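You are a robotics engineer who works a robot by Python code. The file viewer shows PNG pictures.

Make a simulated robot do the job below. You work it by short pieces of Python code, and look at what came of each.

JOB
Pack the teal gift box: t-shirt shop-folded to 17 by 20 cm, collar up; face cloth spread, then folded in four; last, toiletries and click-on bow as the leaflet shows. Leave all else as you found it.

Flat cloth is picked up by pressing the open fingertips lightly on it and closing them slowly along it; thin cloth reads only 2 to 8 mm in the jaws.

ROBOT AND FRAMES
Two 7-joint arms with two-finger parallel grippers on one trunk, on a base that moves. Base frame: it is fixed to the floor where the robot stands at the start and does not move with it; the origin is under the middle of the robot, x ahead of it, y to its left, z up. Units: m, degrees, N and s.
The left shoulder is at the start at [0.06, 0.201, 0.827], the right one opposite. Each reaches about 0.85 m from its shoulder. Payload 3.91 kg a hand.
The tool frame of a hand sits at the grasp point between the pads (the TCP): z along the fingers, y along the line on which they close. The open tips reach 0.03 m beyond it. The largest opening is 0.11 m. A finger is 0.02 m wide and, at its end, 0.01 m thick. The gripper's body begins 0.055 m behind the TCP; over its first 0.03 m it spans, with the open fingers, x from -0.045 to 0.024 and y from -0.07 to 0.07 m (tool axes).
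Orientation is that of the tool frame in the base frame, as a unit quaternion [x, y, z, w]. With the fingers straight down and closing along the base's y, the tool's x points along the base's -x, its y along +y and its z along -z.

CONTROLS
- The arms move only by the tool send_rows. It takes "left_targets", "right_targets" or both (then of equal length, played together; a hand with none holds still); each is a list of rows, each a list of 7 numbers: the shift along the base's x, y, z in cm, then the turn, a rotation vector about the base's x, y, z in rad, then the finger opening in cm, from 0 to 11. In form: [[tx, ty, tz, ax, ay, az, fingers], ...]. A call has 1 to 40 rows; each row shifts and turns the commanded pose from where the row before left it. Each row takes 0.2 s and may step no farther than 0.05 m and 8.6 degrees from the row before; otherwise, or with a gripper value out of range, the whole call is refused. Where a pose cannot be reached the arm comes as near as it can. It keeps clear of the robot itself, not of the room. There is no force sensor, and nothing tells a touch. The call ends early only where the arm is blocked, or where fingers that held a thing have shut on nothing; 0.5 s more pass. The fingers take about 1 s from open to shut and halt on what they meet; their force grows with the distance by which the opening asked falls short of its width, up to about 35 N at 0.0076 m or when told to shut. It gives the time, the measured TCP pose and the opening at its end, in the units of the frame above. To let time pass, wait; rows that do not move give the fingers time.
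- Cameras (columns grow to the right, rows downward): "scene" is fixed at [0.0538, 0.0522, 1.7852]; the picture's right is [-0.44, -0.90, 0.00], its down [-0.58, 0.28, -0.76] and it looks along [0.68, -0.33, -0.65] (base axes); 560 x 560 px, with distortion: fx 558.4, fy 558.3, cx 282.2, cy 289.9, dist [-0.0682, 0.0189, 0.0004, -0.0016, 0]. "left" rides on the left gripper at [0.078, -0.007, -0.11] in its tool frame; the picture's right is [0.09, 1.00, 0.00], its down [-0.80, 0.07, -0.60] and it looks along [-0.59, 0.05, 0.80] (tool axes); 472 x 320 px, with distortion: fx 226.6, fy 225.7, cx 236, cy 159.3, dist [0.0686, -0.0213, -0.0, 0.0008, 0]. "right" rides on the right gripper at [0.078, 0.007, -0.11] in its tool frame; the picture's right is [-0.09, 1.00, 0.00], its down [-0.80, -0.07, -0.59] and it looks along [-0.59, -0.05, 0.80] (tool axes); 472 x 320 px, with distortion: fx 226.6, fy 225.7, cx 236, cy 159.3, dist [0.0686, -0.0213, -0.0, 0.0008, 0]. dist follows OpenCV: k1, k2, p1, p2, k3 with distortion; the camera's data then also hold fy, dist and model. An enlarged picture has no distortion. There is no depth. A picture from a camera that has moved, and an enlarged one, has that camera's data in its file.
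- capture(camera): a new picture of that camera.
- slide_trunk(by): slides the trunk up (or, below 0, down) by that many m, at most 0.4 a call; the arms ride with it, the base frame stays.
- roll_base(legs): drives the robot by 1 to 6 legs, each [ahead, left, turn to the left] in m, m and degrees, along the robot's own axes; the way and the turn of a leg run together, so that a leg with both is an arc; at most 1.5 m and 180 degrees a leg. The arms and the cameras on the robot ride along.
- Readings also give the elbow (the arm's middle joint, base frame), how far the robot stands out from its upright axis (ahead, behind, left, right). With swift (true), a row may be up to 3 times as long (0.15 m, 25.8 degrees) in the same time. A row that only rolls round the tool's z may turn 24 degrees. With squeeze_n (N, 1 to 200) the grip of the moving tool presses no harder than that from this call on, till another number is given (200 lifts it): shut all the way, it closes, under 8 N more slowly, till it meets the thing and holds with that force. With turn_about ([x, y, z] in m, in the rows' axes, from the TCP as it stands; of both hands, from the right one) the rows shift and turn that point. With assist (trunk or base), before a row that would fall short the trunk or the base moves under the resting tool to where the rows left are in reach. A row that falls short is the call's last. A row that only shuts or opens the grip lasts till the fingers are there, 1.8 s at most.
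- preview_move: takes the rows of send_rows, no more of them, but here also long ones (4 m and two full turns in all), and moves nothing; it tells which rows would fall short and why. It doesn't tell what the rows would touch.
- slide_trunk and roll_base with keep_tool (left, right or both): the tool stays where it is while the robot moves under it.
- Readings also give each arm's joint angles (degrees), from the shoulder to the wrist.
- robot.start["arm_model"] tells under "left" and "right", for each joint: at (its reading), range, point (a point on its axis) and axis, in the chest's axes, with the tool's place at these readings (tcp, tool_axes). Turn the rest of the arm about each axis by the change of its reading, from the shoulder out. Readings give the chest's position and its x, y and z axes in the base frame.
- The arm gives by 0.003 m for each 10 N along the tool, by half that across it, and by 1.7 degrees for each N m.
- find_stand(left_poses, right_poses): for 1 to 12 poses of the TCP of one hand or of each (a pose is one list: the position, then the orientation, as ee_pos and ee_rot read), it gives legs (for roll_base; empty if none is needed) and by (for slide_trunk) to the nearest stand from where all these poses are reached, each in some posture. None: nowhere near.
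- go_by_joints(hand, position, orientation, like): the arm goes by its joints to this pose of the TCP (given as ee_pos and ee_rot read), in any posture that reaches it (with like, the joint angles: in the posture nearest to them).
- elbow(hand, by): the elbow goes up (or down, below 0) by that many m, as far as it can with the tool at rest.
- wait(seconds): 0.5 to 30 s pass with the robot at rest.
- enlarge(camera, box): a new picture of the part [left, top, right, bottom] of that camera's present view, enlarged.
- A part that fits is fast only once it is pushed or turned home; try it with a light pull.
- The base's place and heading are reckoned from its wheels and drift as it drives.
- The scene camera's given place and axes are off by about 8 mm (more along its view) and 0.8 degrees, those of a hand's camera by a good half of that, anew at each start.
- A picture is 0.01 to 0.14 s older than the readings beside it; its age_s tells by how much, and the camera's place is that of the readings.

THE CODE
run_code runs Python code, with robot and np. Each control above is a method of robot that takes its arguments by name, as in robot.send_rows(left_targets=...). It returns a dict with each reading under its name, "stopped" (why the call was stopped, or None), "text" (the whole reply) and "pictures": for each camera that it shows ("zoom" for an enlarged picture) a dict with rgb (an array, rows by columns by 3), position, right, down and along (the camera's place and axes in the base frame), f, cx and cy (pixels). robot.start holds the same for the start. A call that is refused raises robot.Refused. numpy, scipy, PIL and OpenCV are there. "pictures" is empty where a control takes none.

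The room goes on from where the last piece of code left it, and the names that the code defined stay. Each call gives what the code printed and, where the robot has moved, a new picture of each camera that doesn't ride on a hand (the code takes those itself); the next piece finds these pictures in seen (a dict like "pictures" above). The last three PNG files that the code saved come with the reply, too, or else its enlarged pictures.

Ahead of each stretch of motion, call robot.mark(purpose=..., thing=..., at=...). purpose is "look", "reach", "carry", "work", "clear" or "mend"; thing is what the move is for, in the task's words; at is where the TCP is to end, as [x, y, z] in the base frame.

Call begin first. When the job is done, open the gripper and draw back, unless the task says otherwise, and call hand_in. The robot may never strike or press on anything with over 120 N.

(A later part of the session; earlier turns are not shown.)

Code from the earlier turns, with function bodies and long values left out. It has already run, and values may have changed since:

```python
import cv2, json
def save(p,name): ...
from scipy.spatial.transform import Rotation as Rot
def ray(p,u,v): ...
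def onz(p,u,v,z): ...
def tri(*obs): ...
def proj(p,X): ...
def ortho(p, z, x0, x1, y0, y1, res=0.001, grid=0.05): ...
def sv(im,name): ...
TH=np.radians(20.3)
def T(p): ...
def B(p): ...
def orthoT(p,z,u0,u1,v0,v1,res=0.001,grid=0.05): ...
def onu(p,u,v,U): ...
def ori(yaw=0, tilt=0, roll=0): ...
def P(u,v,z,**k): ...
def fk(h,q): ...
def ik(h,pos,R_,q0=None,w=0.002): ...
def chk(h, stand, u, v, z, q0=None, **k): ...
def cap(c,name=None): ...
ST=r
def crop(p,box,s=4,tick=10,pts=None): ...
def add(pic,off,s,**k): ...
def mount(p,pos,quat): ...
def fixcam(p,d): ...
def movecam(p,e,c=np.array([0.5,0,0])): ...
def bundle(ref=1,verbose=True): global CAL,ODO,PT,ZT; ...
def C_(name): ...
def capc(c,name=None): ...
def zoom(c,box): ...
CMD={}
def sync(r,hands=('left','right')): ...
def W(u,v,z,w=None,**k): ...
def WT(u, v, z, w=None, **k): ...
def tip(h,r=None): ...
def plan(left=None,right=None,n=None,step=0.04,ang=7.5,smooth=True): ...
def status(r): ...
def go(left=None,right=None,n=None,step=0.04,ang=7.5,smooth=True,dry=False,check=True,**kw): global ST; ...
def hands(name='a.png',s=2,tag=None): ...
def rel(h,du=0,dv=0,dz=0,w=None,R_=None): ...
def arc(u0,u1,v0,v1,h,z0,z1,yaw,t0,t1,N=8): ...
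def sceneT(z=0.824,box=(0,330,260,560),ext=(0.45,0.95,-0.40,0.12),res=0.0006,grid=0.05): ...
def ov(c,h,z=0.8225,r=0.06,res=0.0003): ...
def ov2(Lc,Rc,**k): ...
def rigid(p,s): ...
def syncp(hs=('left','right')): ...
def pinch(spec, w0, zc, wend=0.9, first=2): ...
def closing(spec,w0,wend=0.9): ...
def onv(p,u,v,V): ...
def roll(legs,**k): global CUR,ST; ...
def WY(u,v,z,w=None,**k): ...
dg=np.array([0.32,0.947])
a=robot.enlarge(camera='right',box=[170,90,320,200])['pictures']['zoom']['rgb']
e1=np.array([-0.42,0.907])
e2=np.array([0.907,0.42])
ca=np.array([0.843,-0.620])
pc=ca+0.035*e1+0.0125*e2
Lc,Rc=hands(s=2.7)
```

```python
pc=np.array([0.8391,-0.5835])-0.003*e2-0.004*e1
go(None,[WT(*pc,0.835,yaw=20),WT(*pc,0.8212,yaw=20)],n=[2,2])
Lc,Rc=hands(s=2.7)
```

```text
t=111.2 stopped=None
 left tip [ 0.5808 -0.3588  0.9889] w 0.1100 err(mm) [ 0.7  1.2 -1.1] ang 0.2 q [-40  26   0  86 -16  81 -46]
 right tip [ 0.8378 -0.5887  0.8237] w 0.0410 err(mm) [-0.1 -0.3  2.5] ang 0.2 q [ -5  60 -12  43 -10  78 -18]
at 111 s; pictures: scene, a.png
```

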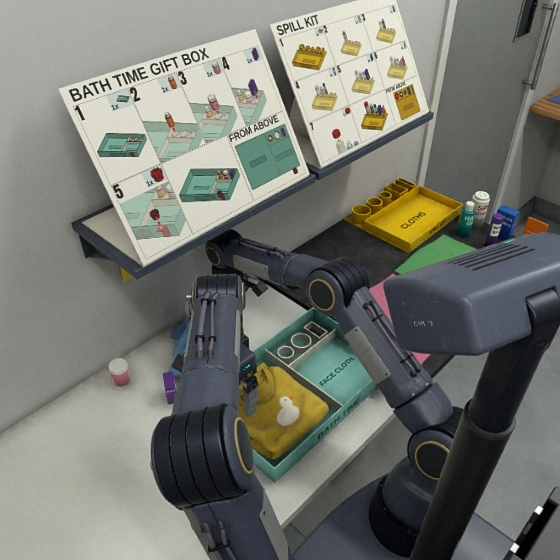

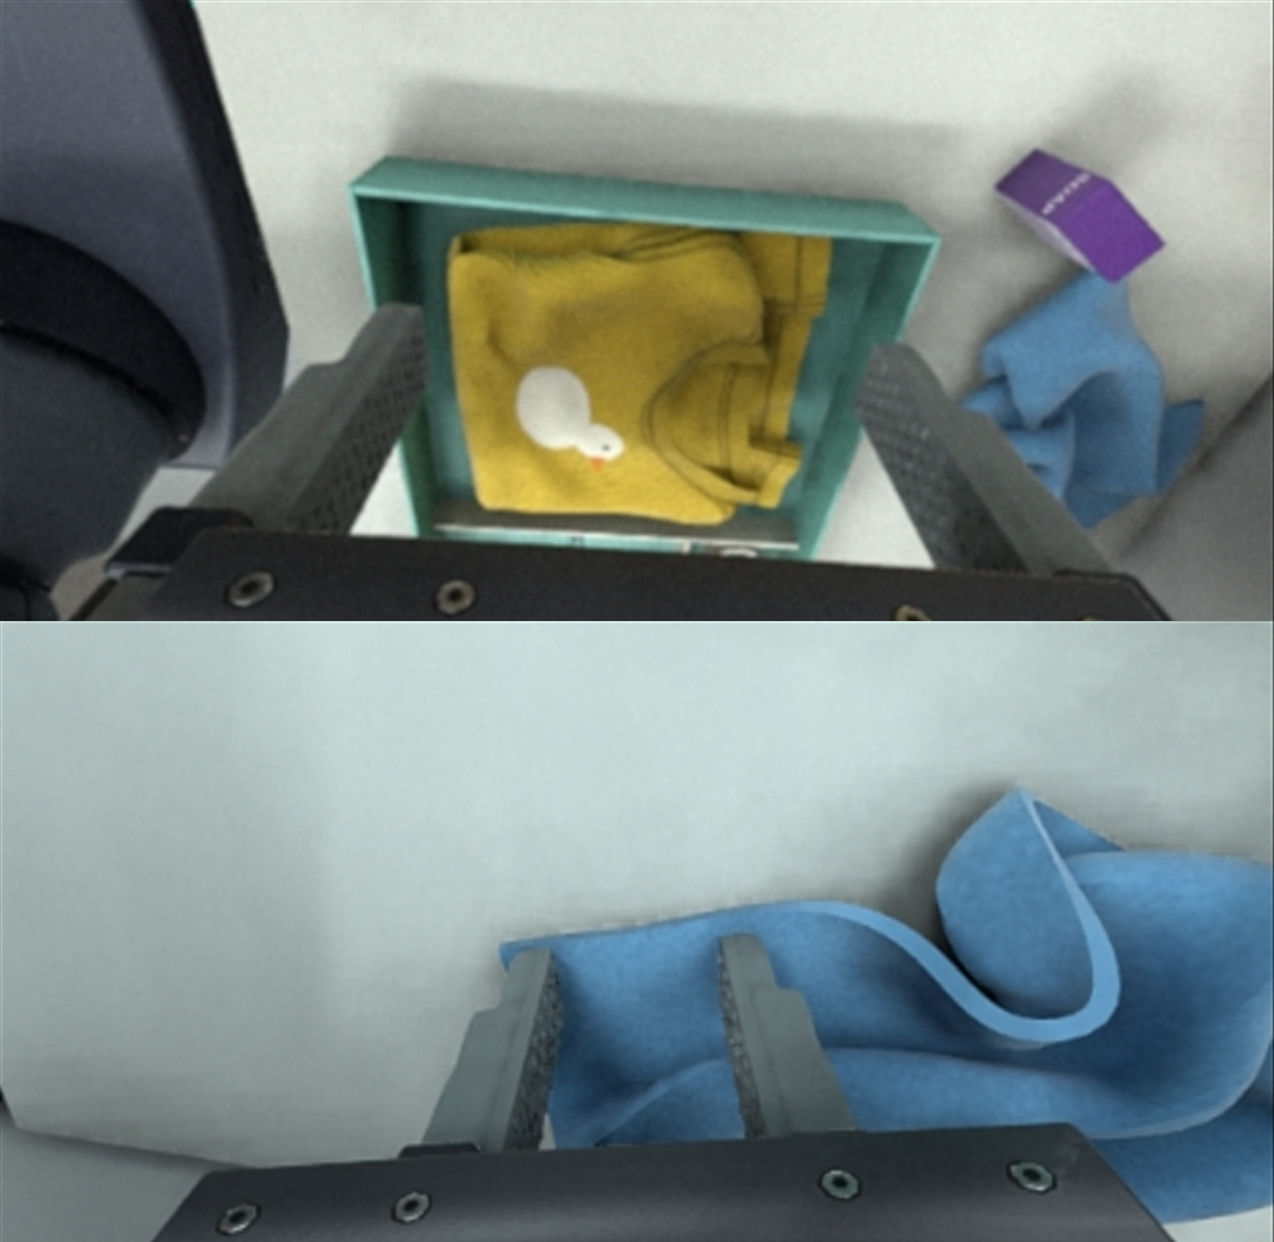

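```python
closing({'right':(0,0)},4.2,0.9)
Lc,Rc=hands(s=2.7)
```

```text
t=114.7 stopped=None
 left tip [ 0.5808 -0.3588  0.989 ] w 0.1100 err(mm) [ 0.7  1.2 -1. ] ang 0.2 q [-40  26   0  86 -16  81 -46]
 right tip [ 0.838  -0.5885  0.8237] w 0.0039 err(mm) [-0.1 -0.2  2. ] ang 0.3 q [ -5  59 -12  44 -10  77 -18]
at 115 s; pictures: scene, a.png
```

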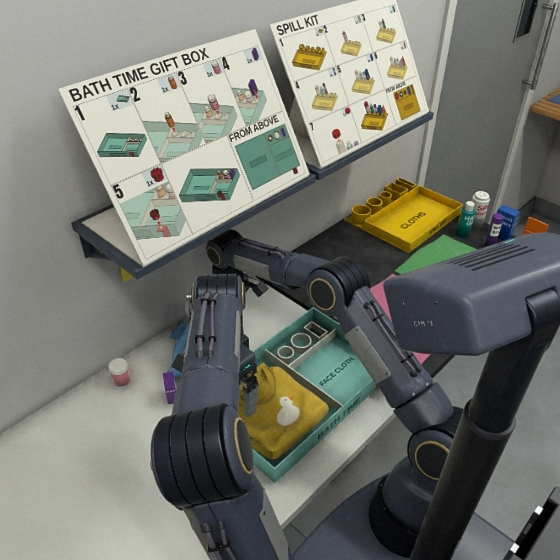

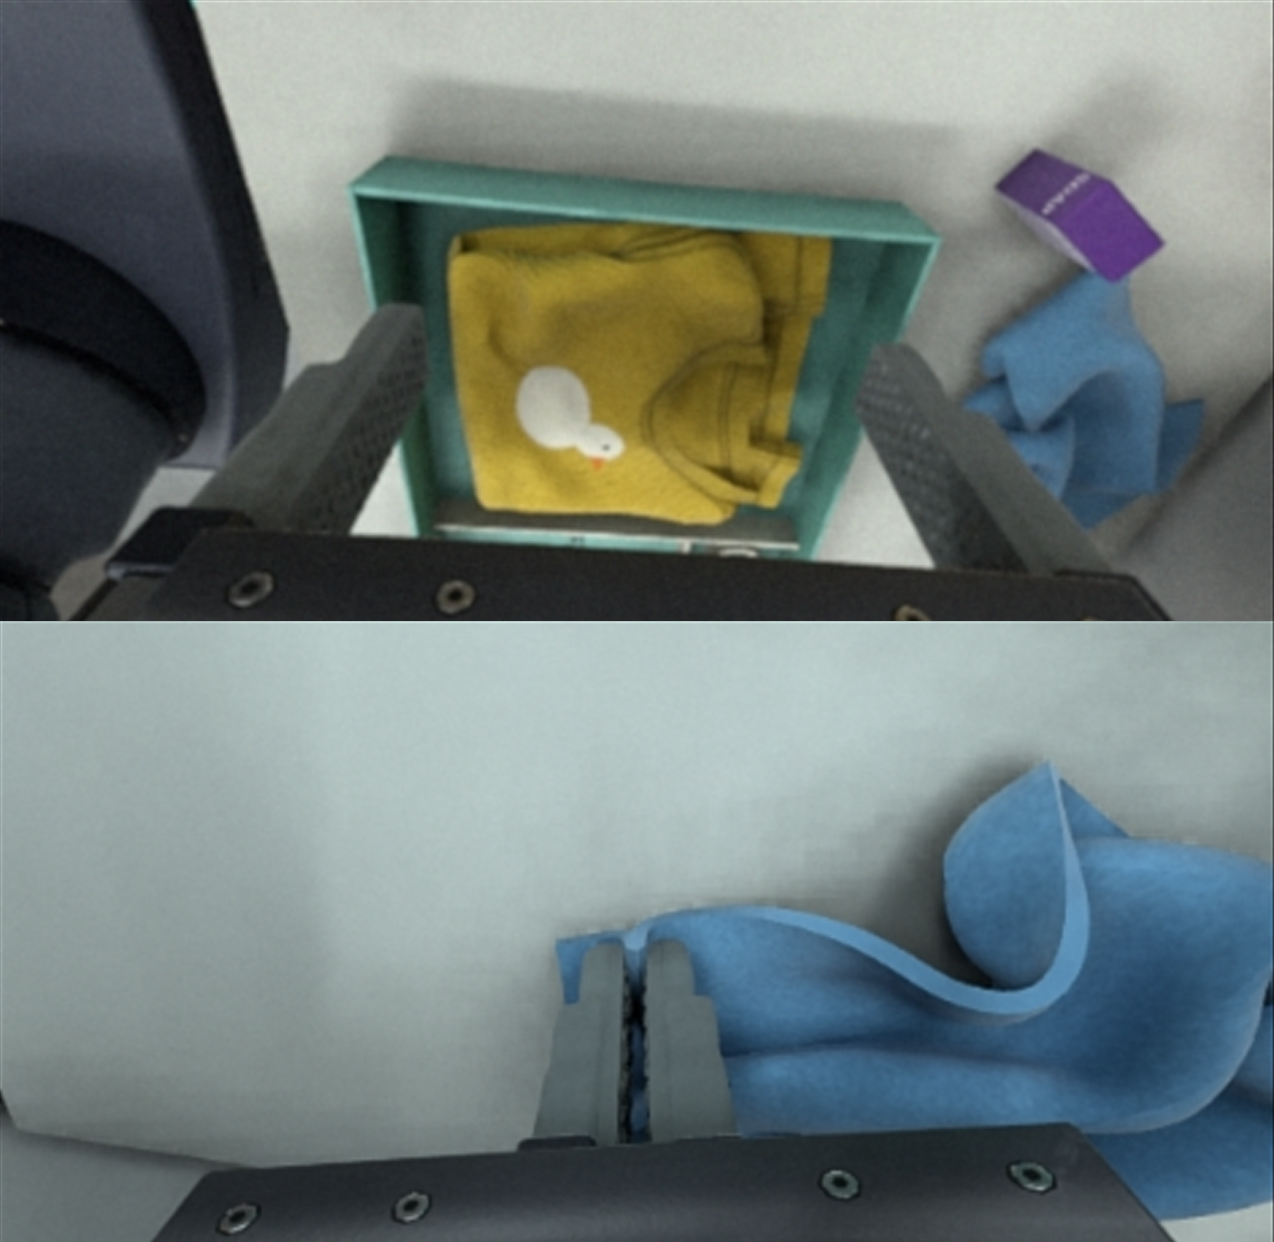

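```python
syncp(('left',))
rw=[WT(0.832,-0.597,0.85,yaw=15,tilt=8),WT(0.785,-0.61,0.895,yaw=0,tilt=22),WT(0.725,-0.60,0.97,yaw=-18,tilt=32),WT(0.675,-0.57,1.10,yaw=-38,tilt=36),WT(0.64,-0.52,1.24,yaw=-53,tilt=40)]
lw=[WT(0.57,-0.33,0.995,yaw=-90),WT(0.555,-0.27,1.0,yaw=-90),WT(0.54,-0.21,1.0,yaw=-90),WT(0.53,-0.16,1.0,yaw=-90),WT(0.52,-0.13,1.0,yaw=-90)]
go(lw,rw,n=[2,3,4,5,5],dry=True)
robot.mark(purpose='carry',thing='face cloth',at=list(WT(0.48,-0.17,0.84,yaw=-53)[0]))
go(lw,rw,n=[2,3,4,5,5])
Lc,Rc=hands(s=2.7)
save(robot.enlarge(camera='scene',box=[150,200,370,420])['pictures']['zoom'],'b.png')
```

```text
19 rows; every row is in reach
t=119.5 stopped=None
 left tip [ 0.5206 -0.1295  0.9999] w 0.1100 err(mm) [ 0.5  0.5 -0.1] ang 0.2 q [-23  -3 -10 105 -20  83 -73]
 right tip [ 0.6398 -0.52    1.2404] w 0.0036 err(mm) [-0.1  0.1  0.4] ang 0.4 q [-50   3 -12  72 -37  82  82]
at 122 s; pictures: scene, a.png, b.png
```

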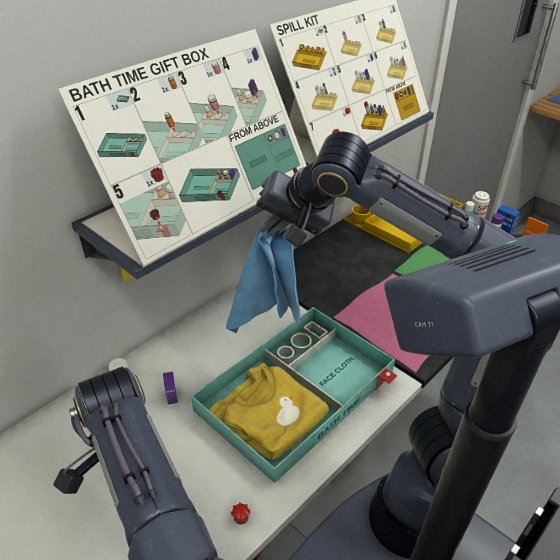

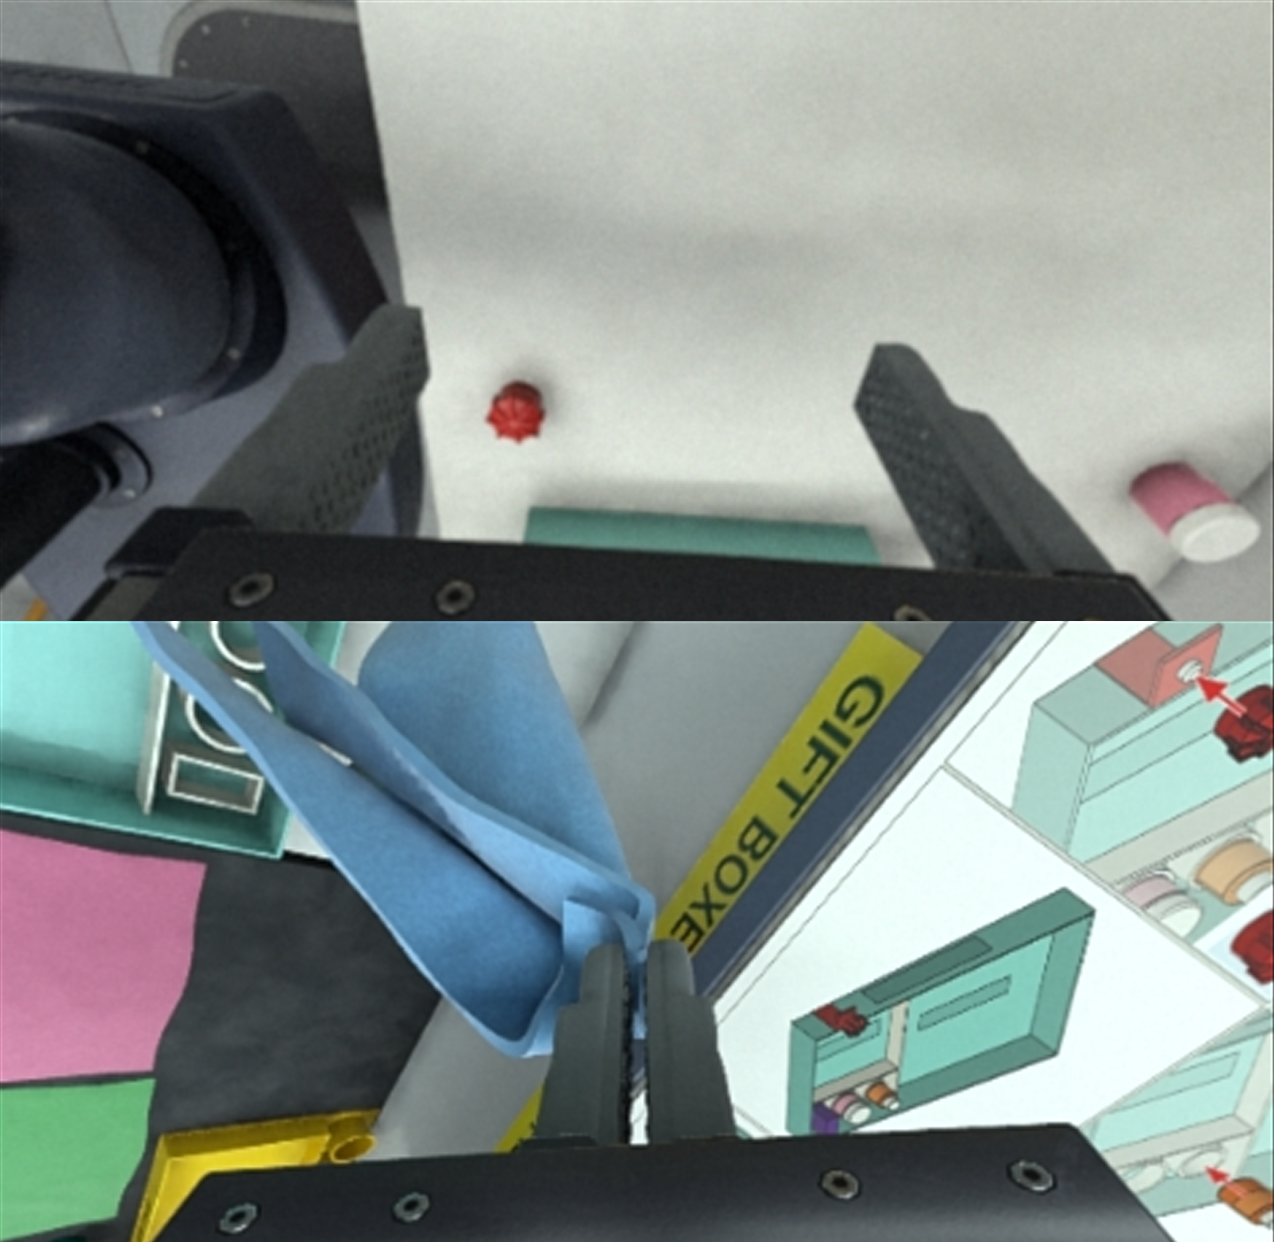

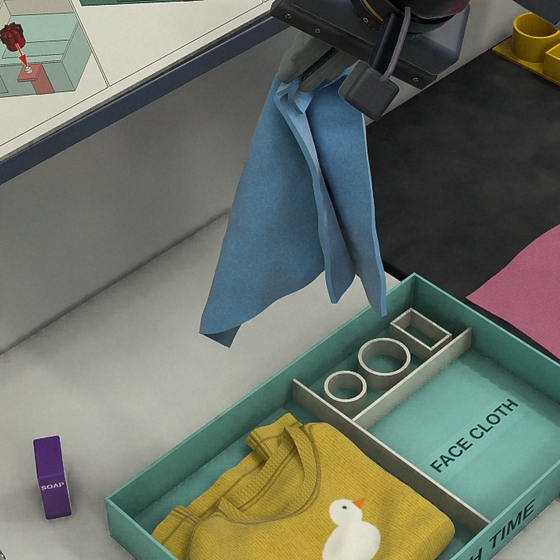

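```python
Zs=zoom('scene',[215,220,325,340]);save(Zs,'a.png')
Rf=capc('right');sv(crop(Rf,(0,0,300,200),4),'b.png')
Zt=zoom('scene',[185,335,345,480]);sv(orthoT(Zt,0.835,0.45,0.75,-0.6,-0.33,res=0.0005),'c.png')
```

```text
at 123 s; pictures: a.png, b.png, c.png
```

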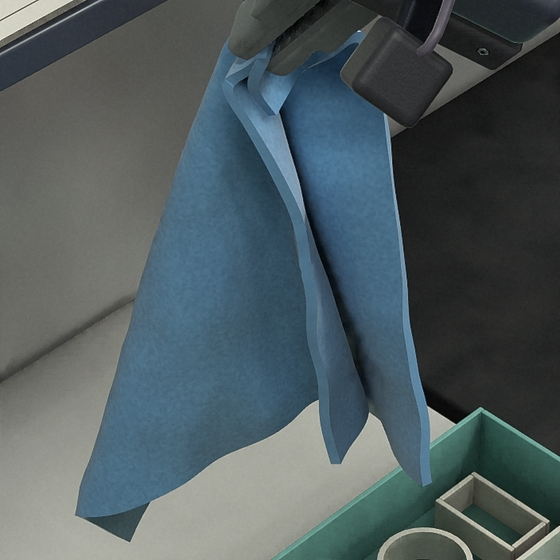

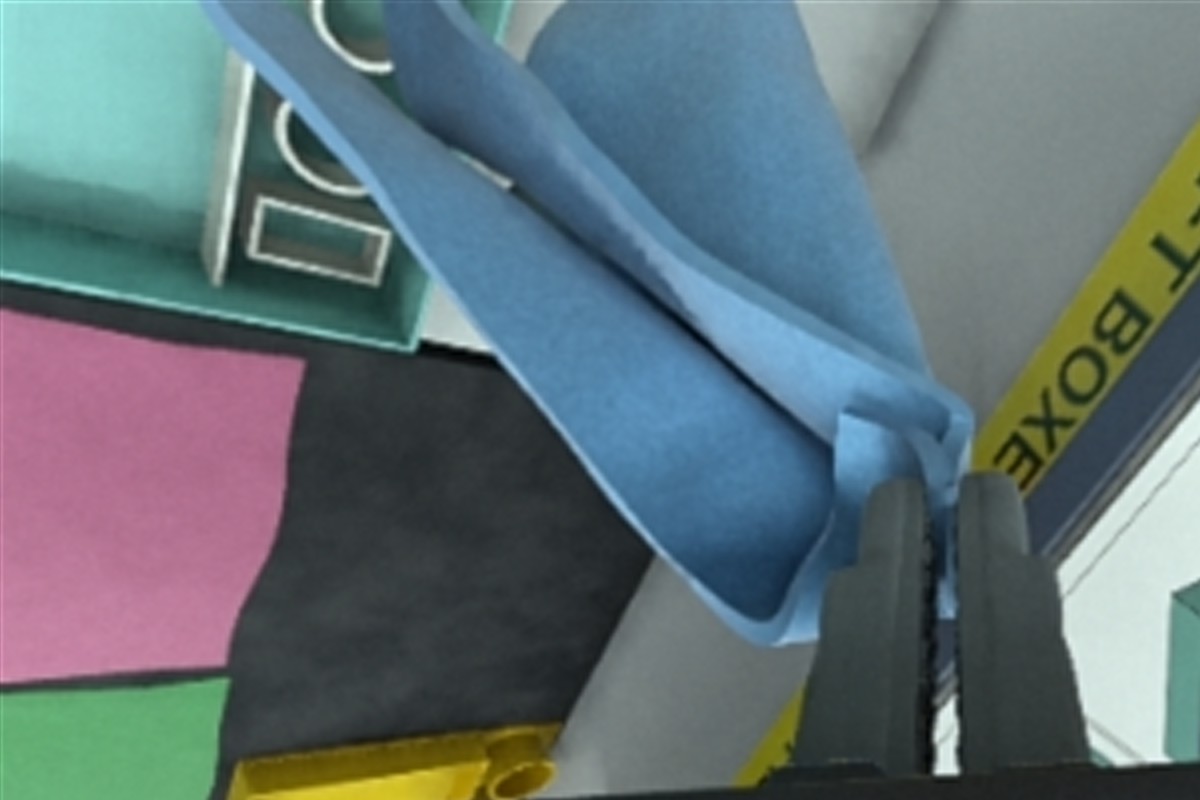

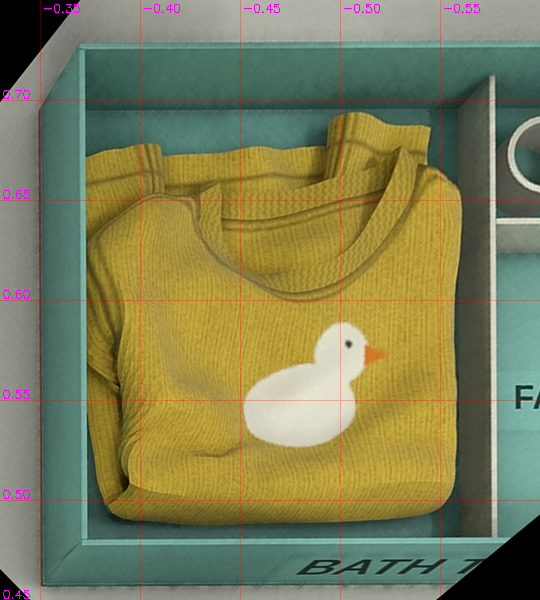

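```python
def shifted(p,d):
    q=dict(p);q['position']=p['position']+B(d);return q
OFF=np.array([0.001,-0.005,0])   # room -> present odometry frame
Zo=shifted(Zs,OFF)
def dens(pl,n=30):
    pl=np.array(pl,float);return np.vstack([np.linspace(pl[i],pl[i+1],n) for i in range(len(pl)-1)])
def match(cA,ptsA,cB,poly):
    D=dens(poly);out=[]
    for a in ptsA:
        best=min((tri((cA,*a),(cB,*d)) for d in D),key=lambda t:t[1][0]);out.append(T(best[0]));print('  ',out[-1],best[1])
    return np.array(out)
eS=[(232,85),(262,135),(290,190),(303,240),(310,300),(317,360),(324,400),(330,440),(336,462)]
cS=[(387,115),(393,190),(400,260),(407,330),(418,380),(424,430),(427,483)]
print('e');Ee=match(Rf,np.array([(850,355),(720,280),(640,205),(560,115),(490,50),(450,5)])/4,Zo,eS)
print('c');Ec=match(Rf,np.array([(650,540),(560,435),(470,320),(380,195),(300,105),(215,8)])/4,Zo,cS)
for z in(1.04,1.02,1.0,0.98,0.96): print(z,'e',T(onz(Zo,336,462,z)),'c',T(onz(Zo,427,483,z)),'d',T(onz(Zo,132,541,z-0.08)))
```

```text
e
   [ 0.6327 -0.5093  1.2081] [0.0001, 0.0001]
   [ 0.621  -0.5142  1.1831] [0.0001, 0.0001]
   [ 0.6133 -0.5135  1.1646] [0.0, 0.0]
   [ 0.6086 -0.5127  1.1387] [0.0, 0.0]
   [ 0.6098 -0.5177  1.103 ] [0.0, 0.0]
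   [ 0.6057 -0.5163  1.0911] [0.0, 0.0]
c
   [ 0.6911 -0.6414  1.1139] [0.0014, 0.0014]
   [ 0.5577 -0.4995  1.2564] [0.0, 0.0]
   [ 0.5375 -0.4779  1.278 ] [0.0, 0.0]
   [ 0.5295 -0.4691  1.2867] [0.0, 0.0]
   [ 0.5742 -0.5319  1.1268] [0.0, 0.0]
   [ 0.5611 -0.5207  1.1296] [0.0, 0.0]
1.04 e [ 0.6079 -0.5271  1.04  ] c [ 0.5728 -0.5443  1.04  ] d [ 0.6948 -0.4879  0.96  ]
1.02 e [ 0.6224 -0.542   1.02  ] c [ 0.5864 -0.5597  1.02  ] d [ 0.71   -0.5004  0.94  ]
1.0 e [ 0.6369 -0.557   1.    ] c [ 0.6    -0.5751  1.    ] d [ 0.7252 -0.513   0.92  ]
0.98 e [ 0.6514 -0.5719  0.98  ] c [ 0.6135 -0.5905  0.98  ] d [ 0.7405 -0.5255  0.9   ]
0.96 e [ 0.6659 -0.5868  0.96  ] c [ 0.6271 -0.6059  0.96  ] d [ 0.7557 -0.538   0.88  ]
at 123 s; pictures: none, as the robot has not moved
```

```python
def oriZX(z,x):
    z=np.array(z,float);z/=np.linalg.norm(z);x=np.array(x,float);x-=z*(x@z);x/=np.linalg.norm(x)
    return Rot.from_euler('z',TH)*Rot.from_matrix(np.stack([x,np.cross(z,x),z],1))
def WR(p,R_,w=None): return (B(p)-R_.apply([0,0,0.03]),R_,w)
def chkR(h,stand,p,R_,q0):
    Rt=(Rot.from_euler('z',-TH)*R_).as_matrix()
    q,e,ea=ik(h,np.array(p)-Rt@[0,0,0.03]-np.array(stand[:3]),Rt,q0);pts=fk(h,q)[2]+np.array(stand[:3])
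    print(h,p,'err %.1fcm %.0fdeg'%(e,ea),np.round(q).astype(int),'elbow',np.round(pts[3],2),'wrist',np.round(pts[5],2));return q
st=(0.18,-0.173,0.957)
q=ST['left_joint angles']
Rg=oriZX([0.5,-0.85,-0.15],[0,0,-1])
q=chkR('left',st,[0.55,-0.08,1.02],oriZX([0.3,-0.6,-0.7],[-0.2,0.6,-0.7]),q)
q=chkR('left',st,[0.57,-0.20,1.045],Rg,q);q=chkR('left',st,[0.62,-0.28,1.045],Rg,q)
q=chkR('left',st,[0.70,-0.15,1.10],oriZX([0.45,-0.55,-0.7],[0,1,-1]),q)
q=chkR('left',st,[0.77,-0.02,1.10],ori(yaw=-90,tilt=25,roll=-15),q)
q=chkR('left',st,[0.56,-0.02,0.835],ori(yaw=-90,tilt=38,roll=-10),q)
q=ST['right_joint angles']
q=chkR('right',st,[0.77,-0.23,1.10],ori(yaw=-8,tilt=15),q);q=chkR('right',st,[0.55,-0.23,0.825],ori(yaw=-5),q)
```

```text
left [0.55, -0.08, 1.02] err 0.0cm 0deg [-26  -9 -13 118  17  49 -69] elbow [0.19 0.17 1.26] wrist [0.48 0.07 1.19]
left [0.57, -0.2, 1.045] err 0.0cm 0deg [ -31    3  -13  135  113   38 -148] elbow [0.25 0.14 1.28] wrist [0.45 0.   1.08]
left [0.62, -0.28, 1.045] err 0.0cm 0deg [ -38   18  -11  123  129   35 -155] elbow [0.32 0.08 1.28] wrist [ 0.5  -0.08  1.08]
left [0.7, -0.15, 1.1] err 0.0cm 0deg [-76  34 -82  87  54  64 -93] elbow [ 0.28 -0.05  1.28] wrist [ 0.59 -0.02  1.26]
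left [0.77, -0.02, 1.1] err 0.0cm 0deg [ -53   42  -81   63   44   79 -104] elbow [ 0.38 -0.05  1.26] wrist [0.67 0.04 1.31]
left [0.56, -0.02, 0.835] err 0.0cm 0deg [ -62   14  -54  147   20  -12 -103] elbow [0.28 0.07 1.29] wrist [0.42 0.01 1.02]
right [0.77, -0.23, 1.1] err 0.0cm 0deg [-29  43   0  38 -24  95  31] elbow [ 0.44 -0.35  1.23] wrist [ 0.71 -0.23  1.33]
right [0.55, -0.23, 0.825] err 0.0cm 0deg [-29  29  -1 113 -23  50  50] elbow [ 0.38 -0.4   1.26] wrist [ 0.55 -0.23  1.06]
at 123 s; pictures: none, as the robot has not moved
```

```python
robot.mark(purpose='carry',thing='face cloth',at=list(B([0.62,-0.31,1.26])))
roll([[0.0,0.21,0]])
tr=tip('right');pe=tr+np.array([0.610-0.6398,-0.528+0.52,1.045-1.2404]);print(pe)
ad=np.array([0.55,-0.83,-0.1]);ad/=np.linalg.norm(ad)
Rg=oriZX(ad,[0,0,-1])
lw=[WR([0.535,-0.06,1.02],oriZX([0.35,-0.6,-0.7],[-0.3,0.6,-0.7]),7),WR(pe-0.075*ad+[0,0,0.01],Rg,4.0)]
go(lw+[WR(pe+0.02*ad,Rg),WR([0.70,-0.15,1.10],oriZX([0.45,-0.55,-0.7],[0,1,-1])),WR([0.77,-0.02,1.10],ori(yaw=-90,tilt=25,roll=-15))],None,dry=True)
robot.mark(purpose='reach',thing='face cloth',at=list(WR(pe+0.02*ad,Rg)[0]))
go(lw,None)
Lc,Rc=hands(s=2.7)
save(robot.enlarge(camera='scene',box=[60,230,300,470])['pictures']['zoom'],'b.png')
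```

```text
None [0.2199, -0.0783, 20.5] [ 0.1791 -0.1497]
t=125.2 stopped=None
 left tip [0.5203 0.0852 0.9999] w 0.1100 err(mm) [0. 0. 0.] ang 0.0 q [-23  -3 -10 105 -20  83 -73]
 right tip [ 0.638  -0.306   1.2405] w 0.0036 err(mm) [0. 0. 0.] ang 0.0 q [-50   3 -12  72 -37  82  82]
[ 0.6082 -0.314   1.0451]
27 rows; every row is in reach
t=129.4 stopped=None
 left tip [ 0.5668 -0.2527  1.0631] w 0.0400 err(mm) [-0.1 -0.9  0.6] ang 0.3 q [ -58   11  -23  133  146   35 -166]
 right tip [ 0.638  -0.3066  1.2402] w 0.0036 err(mm) [-0.  -0.6 -0.2] ang 0.1 q [-50   3 -12  72 -37  82  82]
at 131 s; pictures: scene, a.png, b.png
```

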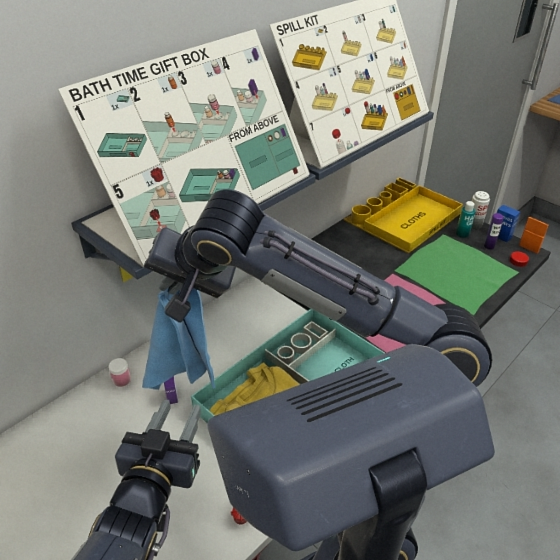

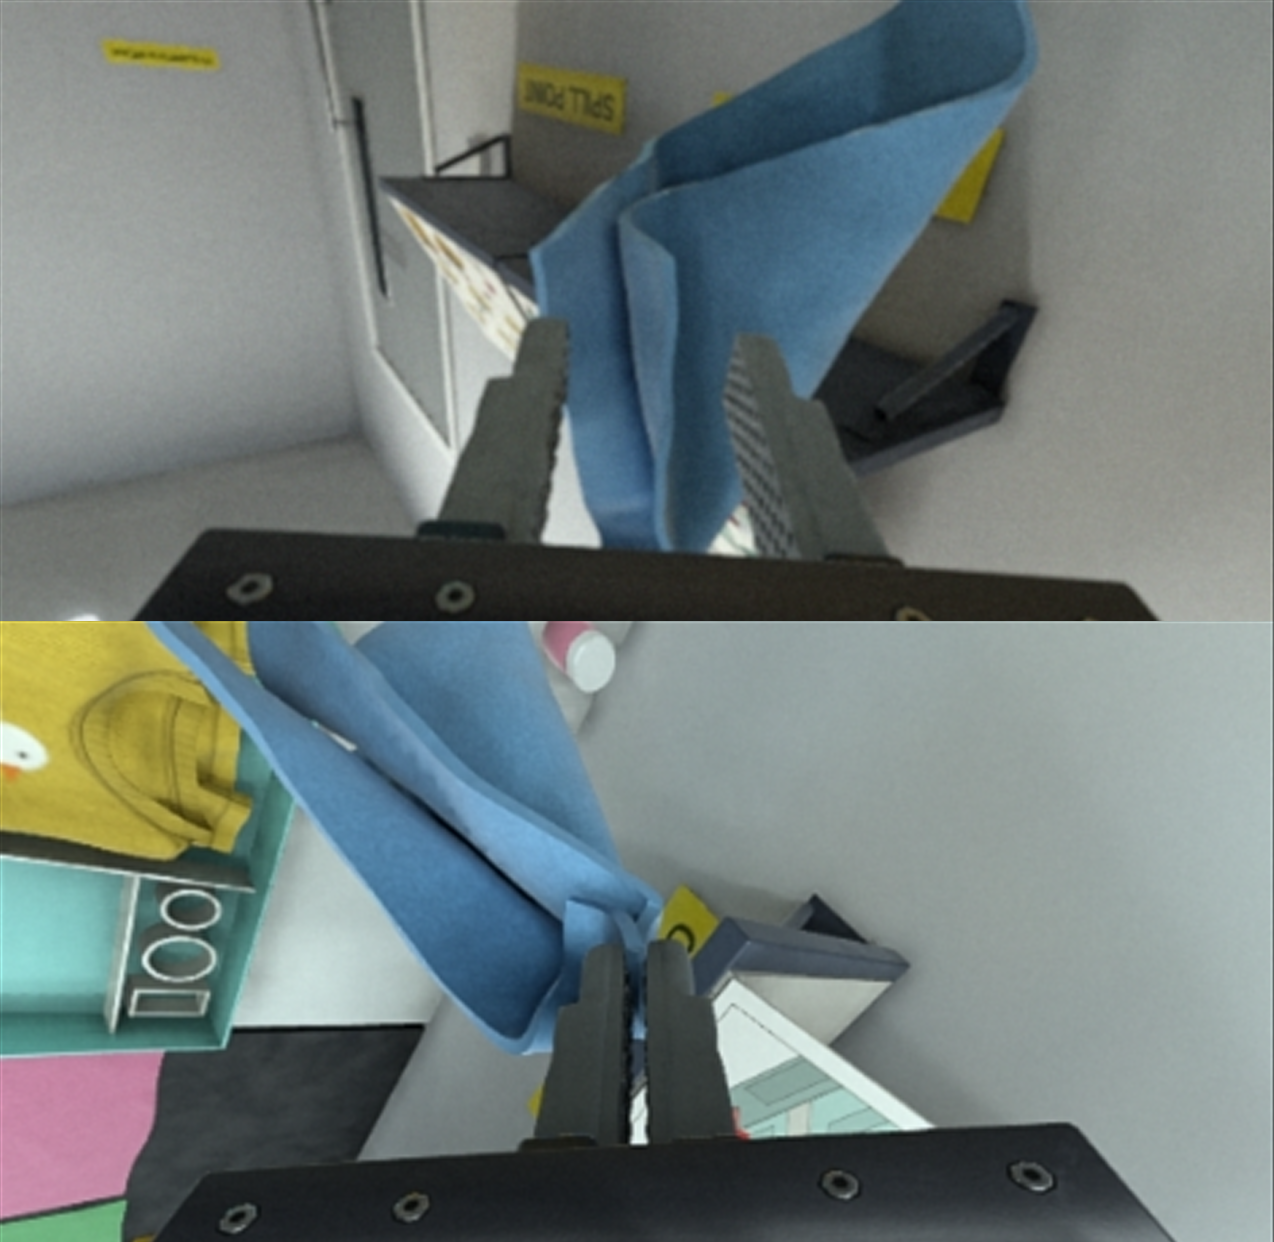

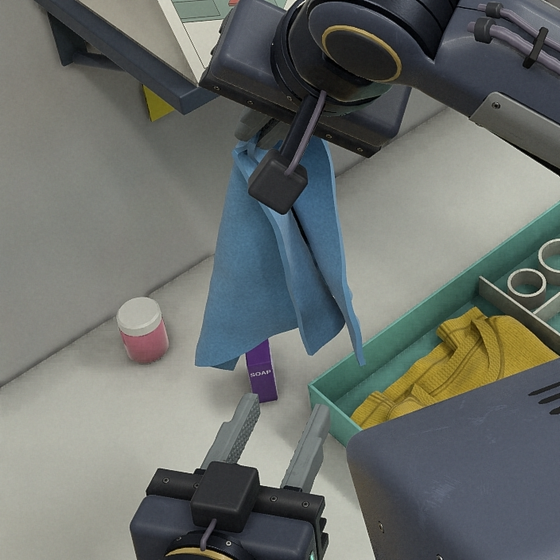

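```python
print('ring1 now',T(onz(Rc,190/2.7,909/2.7-230,PT['r1'][2])),'ref',T(PT['r1']),'db',T(onz(Rc,254/2.7,890/2.7-230,PT['db'][2])),T(PT['db']))
Zs=zoom('scene',[150,320,240,410]);save(Zs,'a.png')
Lz=zoom('left',[180,50,320,190]);sv(cv2.resize(Lz['rgb'].astype(np.uint8),None,fx=2,fy=2,interpolation=cv2.INTER_CUBIC),'b.png')
Z2=zoom('scene',[60,230,300,470])
for n,a,b in[('e',(672,256),(310,355)),('c',(535,252),(363,365))]:
    X,e=tri((Lc,a[0]/2.7,a[1]/2.7),(Z2,*b));print(n,T(X),e,'tool',np.round(Rot.from_quat(ST['left_ee_rot']).inv().apply(X-ST['left_ee_pos']),4))
```

```text
ring1 now [ 0.675  -0.5994  0.8433] ref [ 0.6688 -0.5975  0.8433] db [ 0.7102 -0.5679  0.8511] [ 0.702  -0.5663  0.8511]
e [ 0.6008 -0.2951  1.0498] [0.0028, 0.0028] tool [0.0076 0.0051 0.0852]
c [ 0.5643 -0.3161  1.0518] [0.0018, 0.0018] tool [ 0.0059 -0.0369  0.0825]
at 131 s; pictures: a.png, b.png
```

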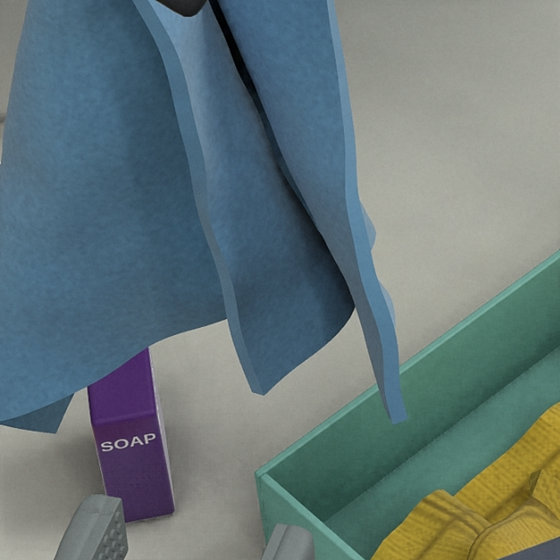

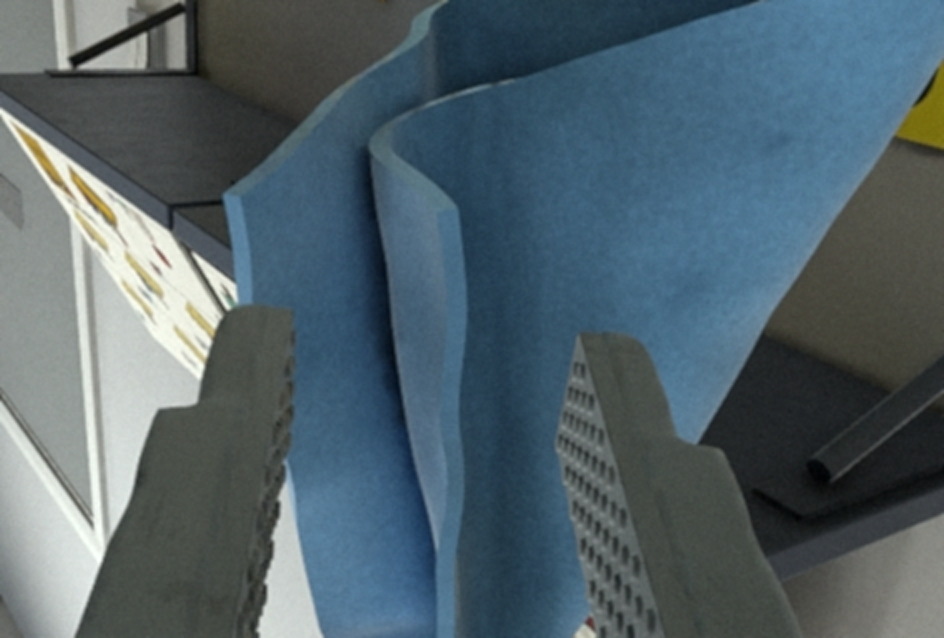

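```python
syncp(('left',))
def relT(h,d,w=None): return (CMD[h][0]+CMD[h][1].apply(d),CMD[h][1],w)
go([relT('left',[-0.005,0.003,0.04],3.4),relT('left',[-0.006,0.002,0.080],3.4)],None,n=[2,3])
Lc,Rc=hands(s=2.7)
Lz=zoom('left',[180,50,320,190]);sv(cv2.resize(Lz['rgb'].astype(np.uint8),None,fx=2,fy=2,interpolation=cv2.INTER_CUBIC),'b.png')
Zs=zoom('scene',[150,330,240,420]);save(Zs,'c.png')
```

```text
t=133.5 stopped=None
 left tip [ 0.6122 -0.3182  1.0606] w 0.0342 err(mm) [-0.6  0.2 -0.5] ang 0.3 q [ -71   28  -36  120  146   39 -155]
 right tip [ 0.6382 -0.3072  1.2402] w 0.0036 err(mm) [ 0.2 -1.2 -0.3] ang 0.2 q [-50   3 -12  72 -37  82  82]
at 134 s; pictures: scene, a.png, b.png, c.png
```

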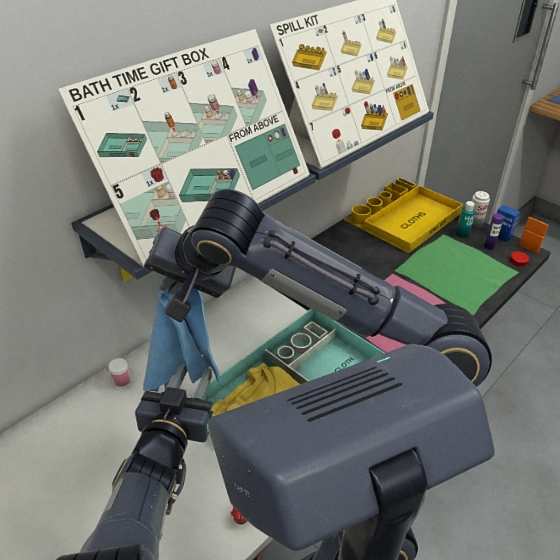

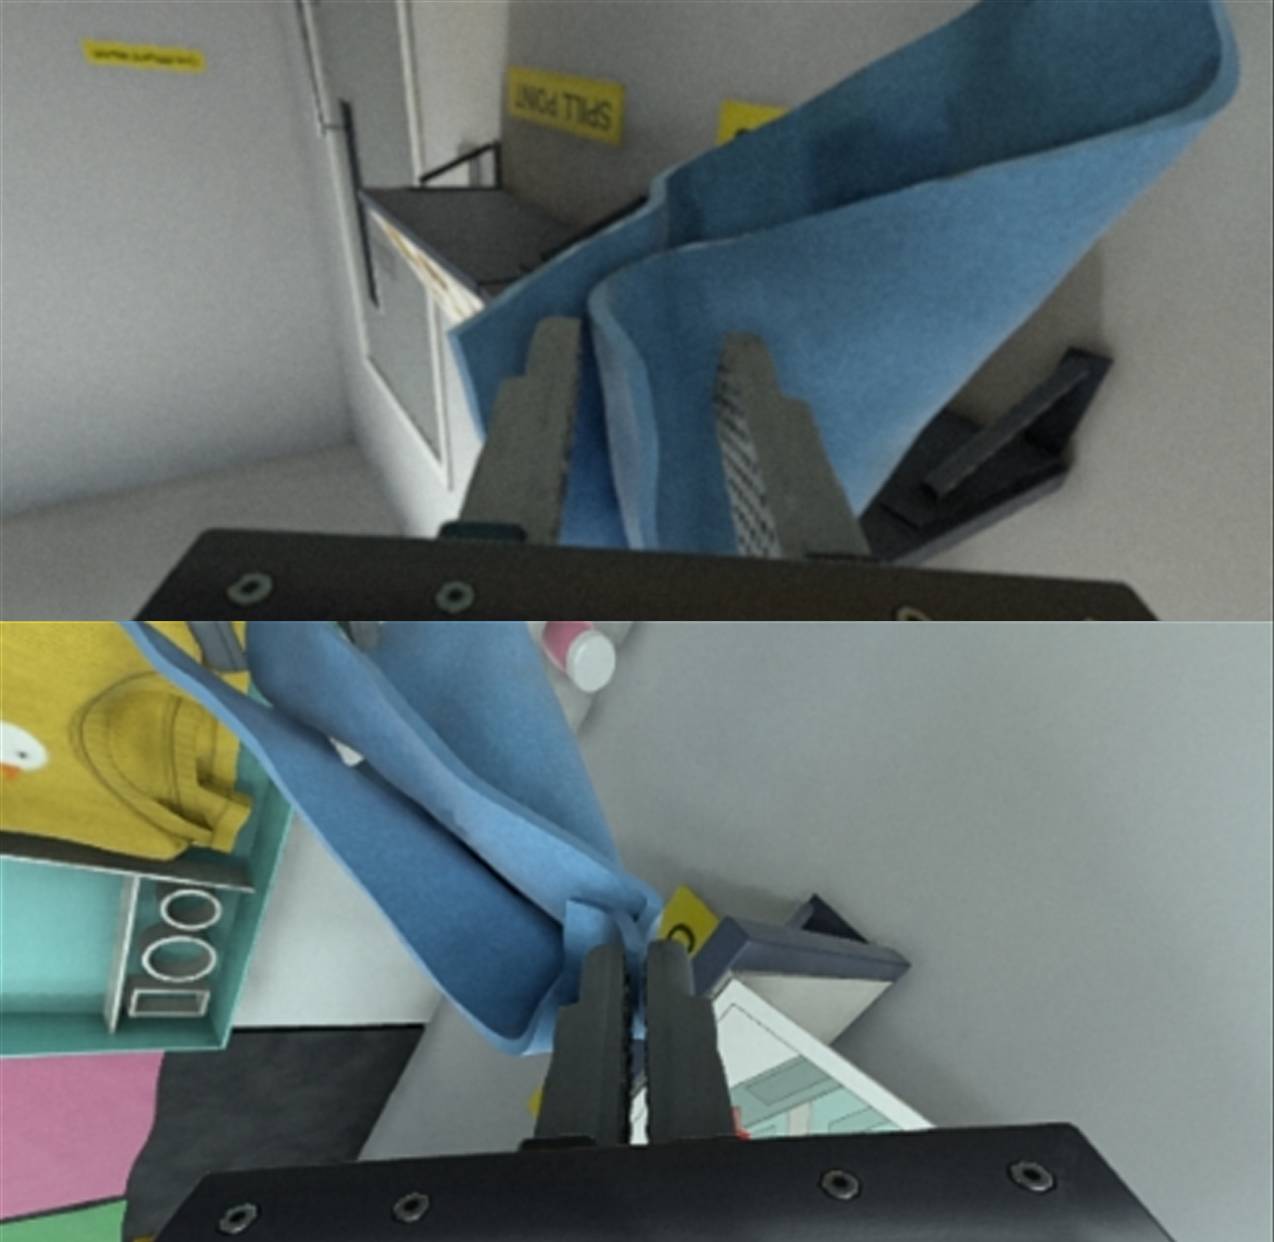

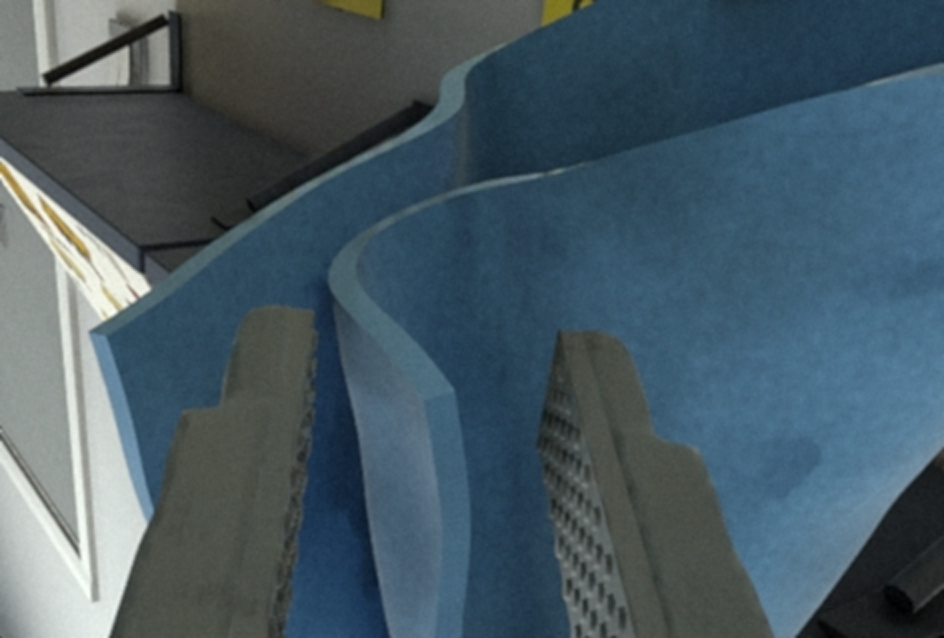

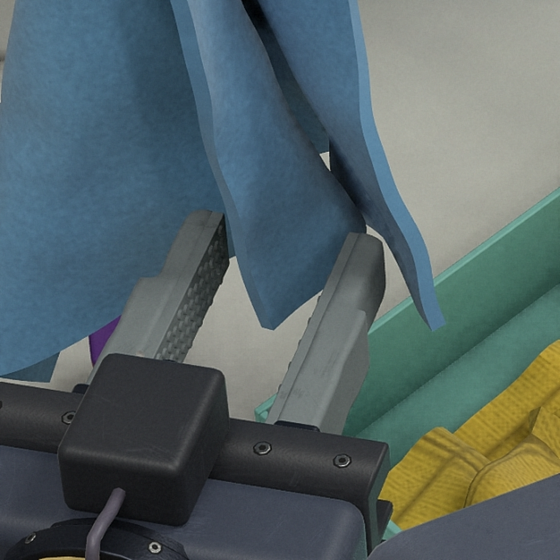

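```python
X,e=tri((Lz,440/2,396/2),(Zs,270,328));print(e,'tool',np.round(Rot.from_quat(ST['left_ee_rot']).inv().apply(X-ST['left_ee_pos']),4))
go([relT('left',[0,0,0],0)],None,n=[1])
syncp()
lw=[WR([0.635,-0.235,1.085],oriZX([0.5,-0.75,-0.4],[0,0.3,-1])),WR([0.685,-0.13,1.115],oriZX([0.45,-0.5,-0.74],[0,1,-0.8])),WT(0.745,-0.035,1.125,yaw=-90,tilt=28,roll=-8)]
rw=[WT(0.655,-0.29,1.225,yaw=-42,tilt=36),WT(0.695,-0.25,1.185,yaw=-25,tilt=28),WT(0.745,-0.215,1.14,yaw=-8,tilt=22)]
for a,b in zip(lw,rw): print(np.linalg.norm(a[0]+a[1].apply([0,0,0.02])-b[0]-b[1].apply([0,0,0.03])))
go(lw,rw,dry=True)
```

```text
[0.0012, 0.0012] tool [ 0.0116 -0.0012  0.0055]
t=135.1 stopped=None
 left tip [ 0.6121 -0.3188  1.061 ] w 0.0029 err(mm) [-0.7 -0.4 -0.1] ang 0.3 q [ -71   28  -36  120  146   39 -155]
 right tip [ 0.6383 -0.3073  1.2403] w 0.0036 err(mm) [ 0.2 -1.4 -0.2] ang 0.2 q [-50   3 -12  72 -37  82  82]
0.1517519890345855
0.1405488786897726
0.1813975489191244
12 rows; every row is in reach
at 136 s; pictures: scene
```

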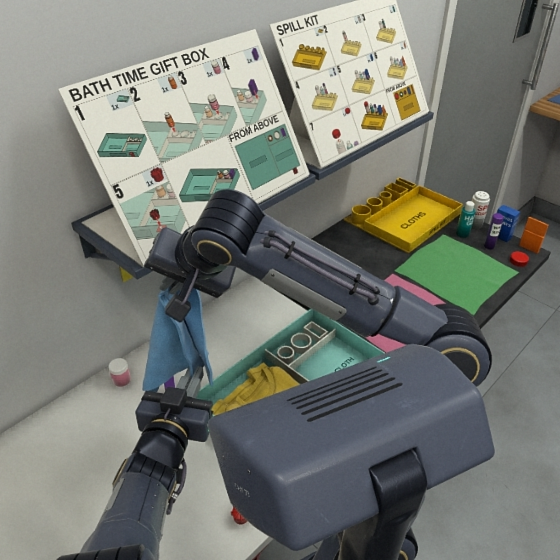

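```python
lw[-1]=WT(0.735,-0.025,1.125,yaw=-90,tilt=28,roll=-8);rw[-1]=WT(0.735,-0.207,1.14,yaw=-8,tilt=22)
robot.mark(purpose='work',thing='face cloth',at=list(lw[-1][0]))
go(lw,rw,n=[5,5,5])
robot.wait(seconds=0.6)
Lc,Rc=hands(s=2.7)
Zs=zoom('scene',[0,260,240,500]);save(Zs,'b.png')
```

```text
t=140.1 stopped=None
 left tip [ 0.7357 -0.0249  1.1247] w 0.0029 err(mm) [ 0.7  0.2 -0.3] ang 0.3 q [-59  26 -55  68   6  70 -82]
 right tip [ 0.7352 -0.205   1.1402] w 0.0036 err(mm) [0.2 1.8 0.2] ang 0.4 q [-38  32  -8  50 -23  88  34]
at 143 s; pictures: scene, a.png, b.png
```

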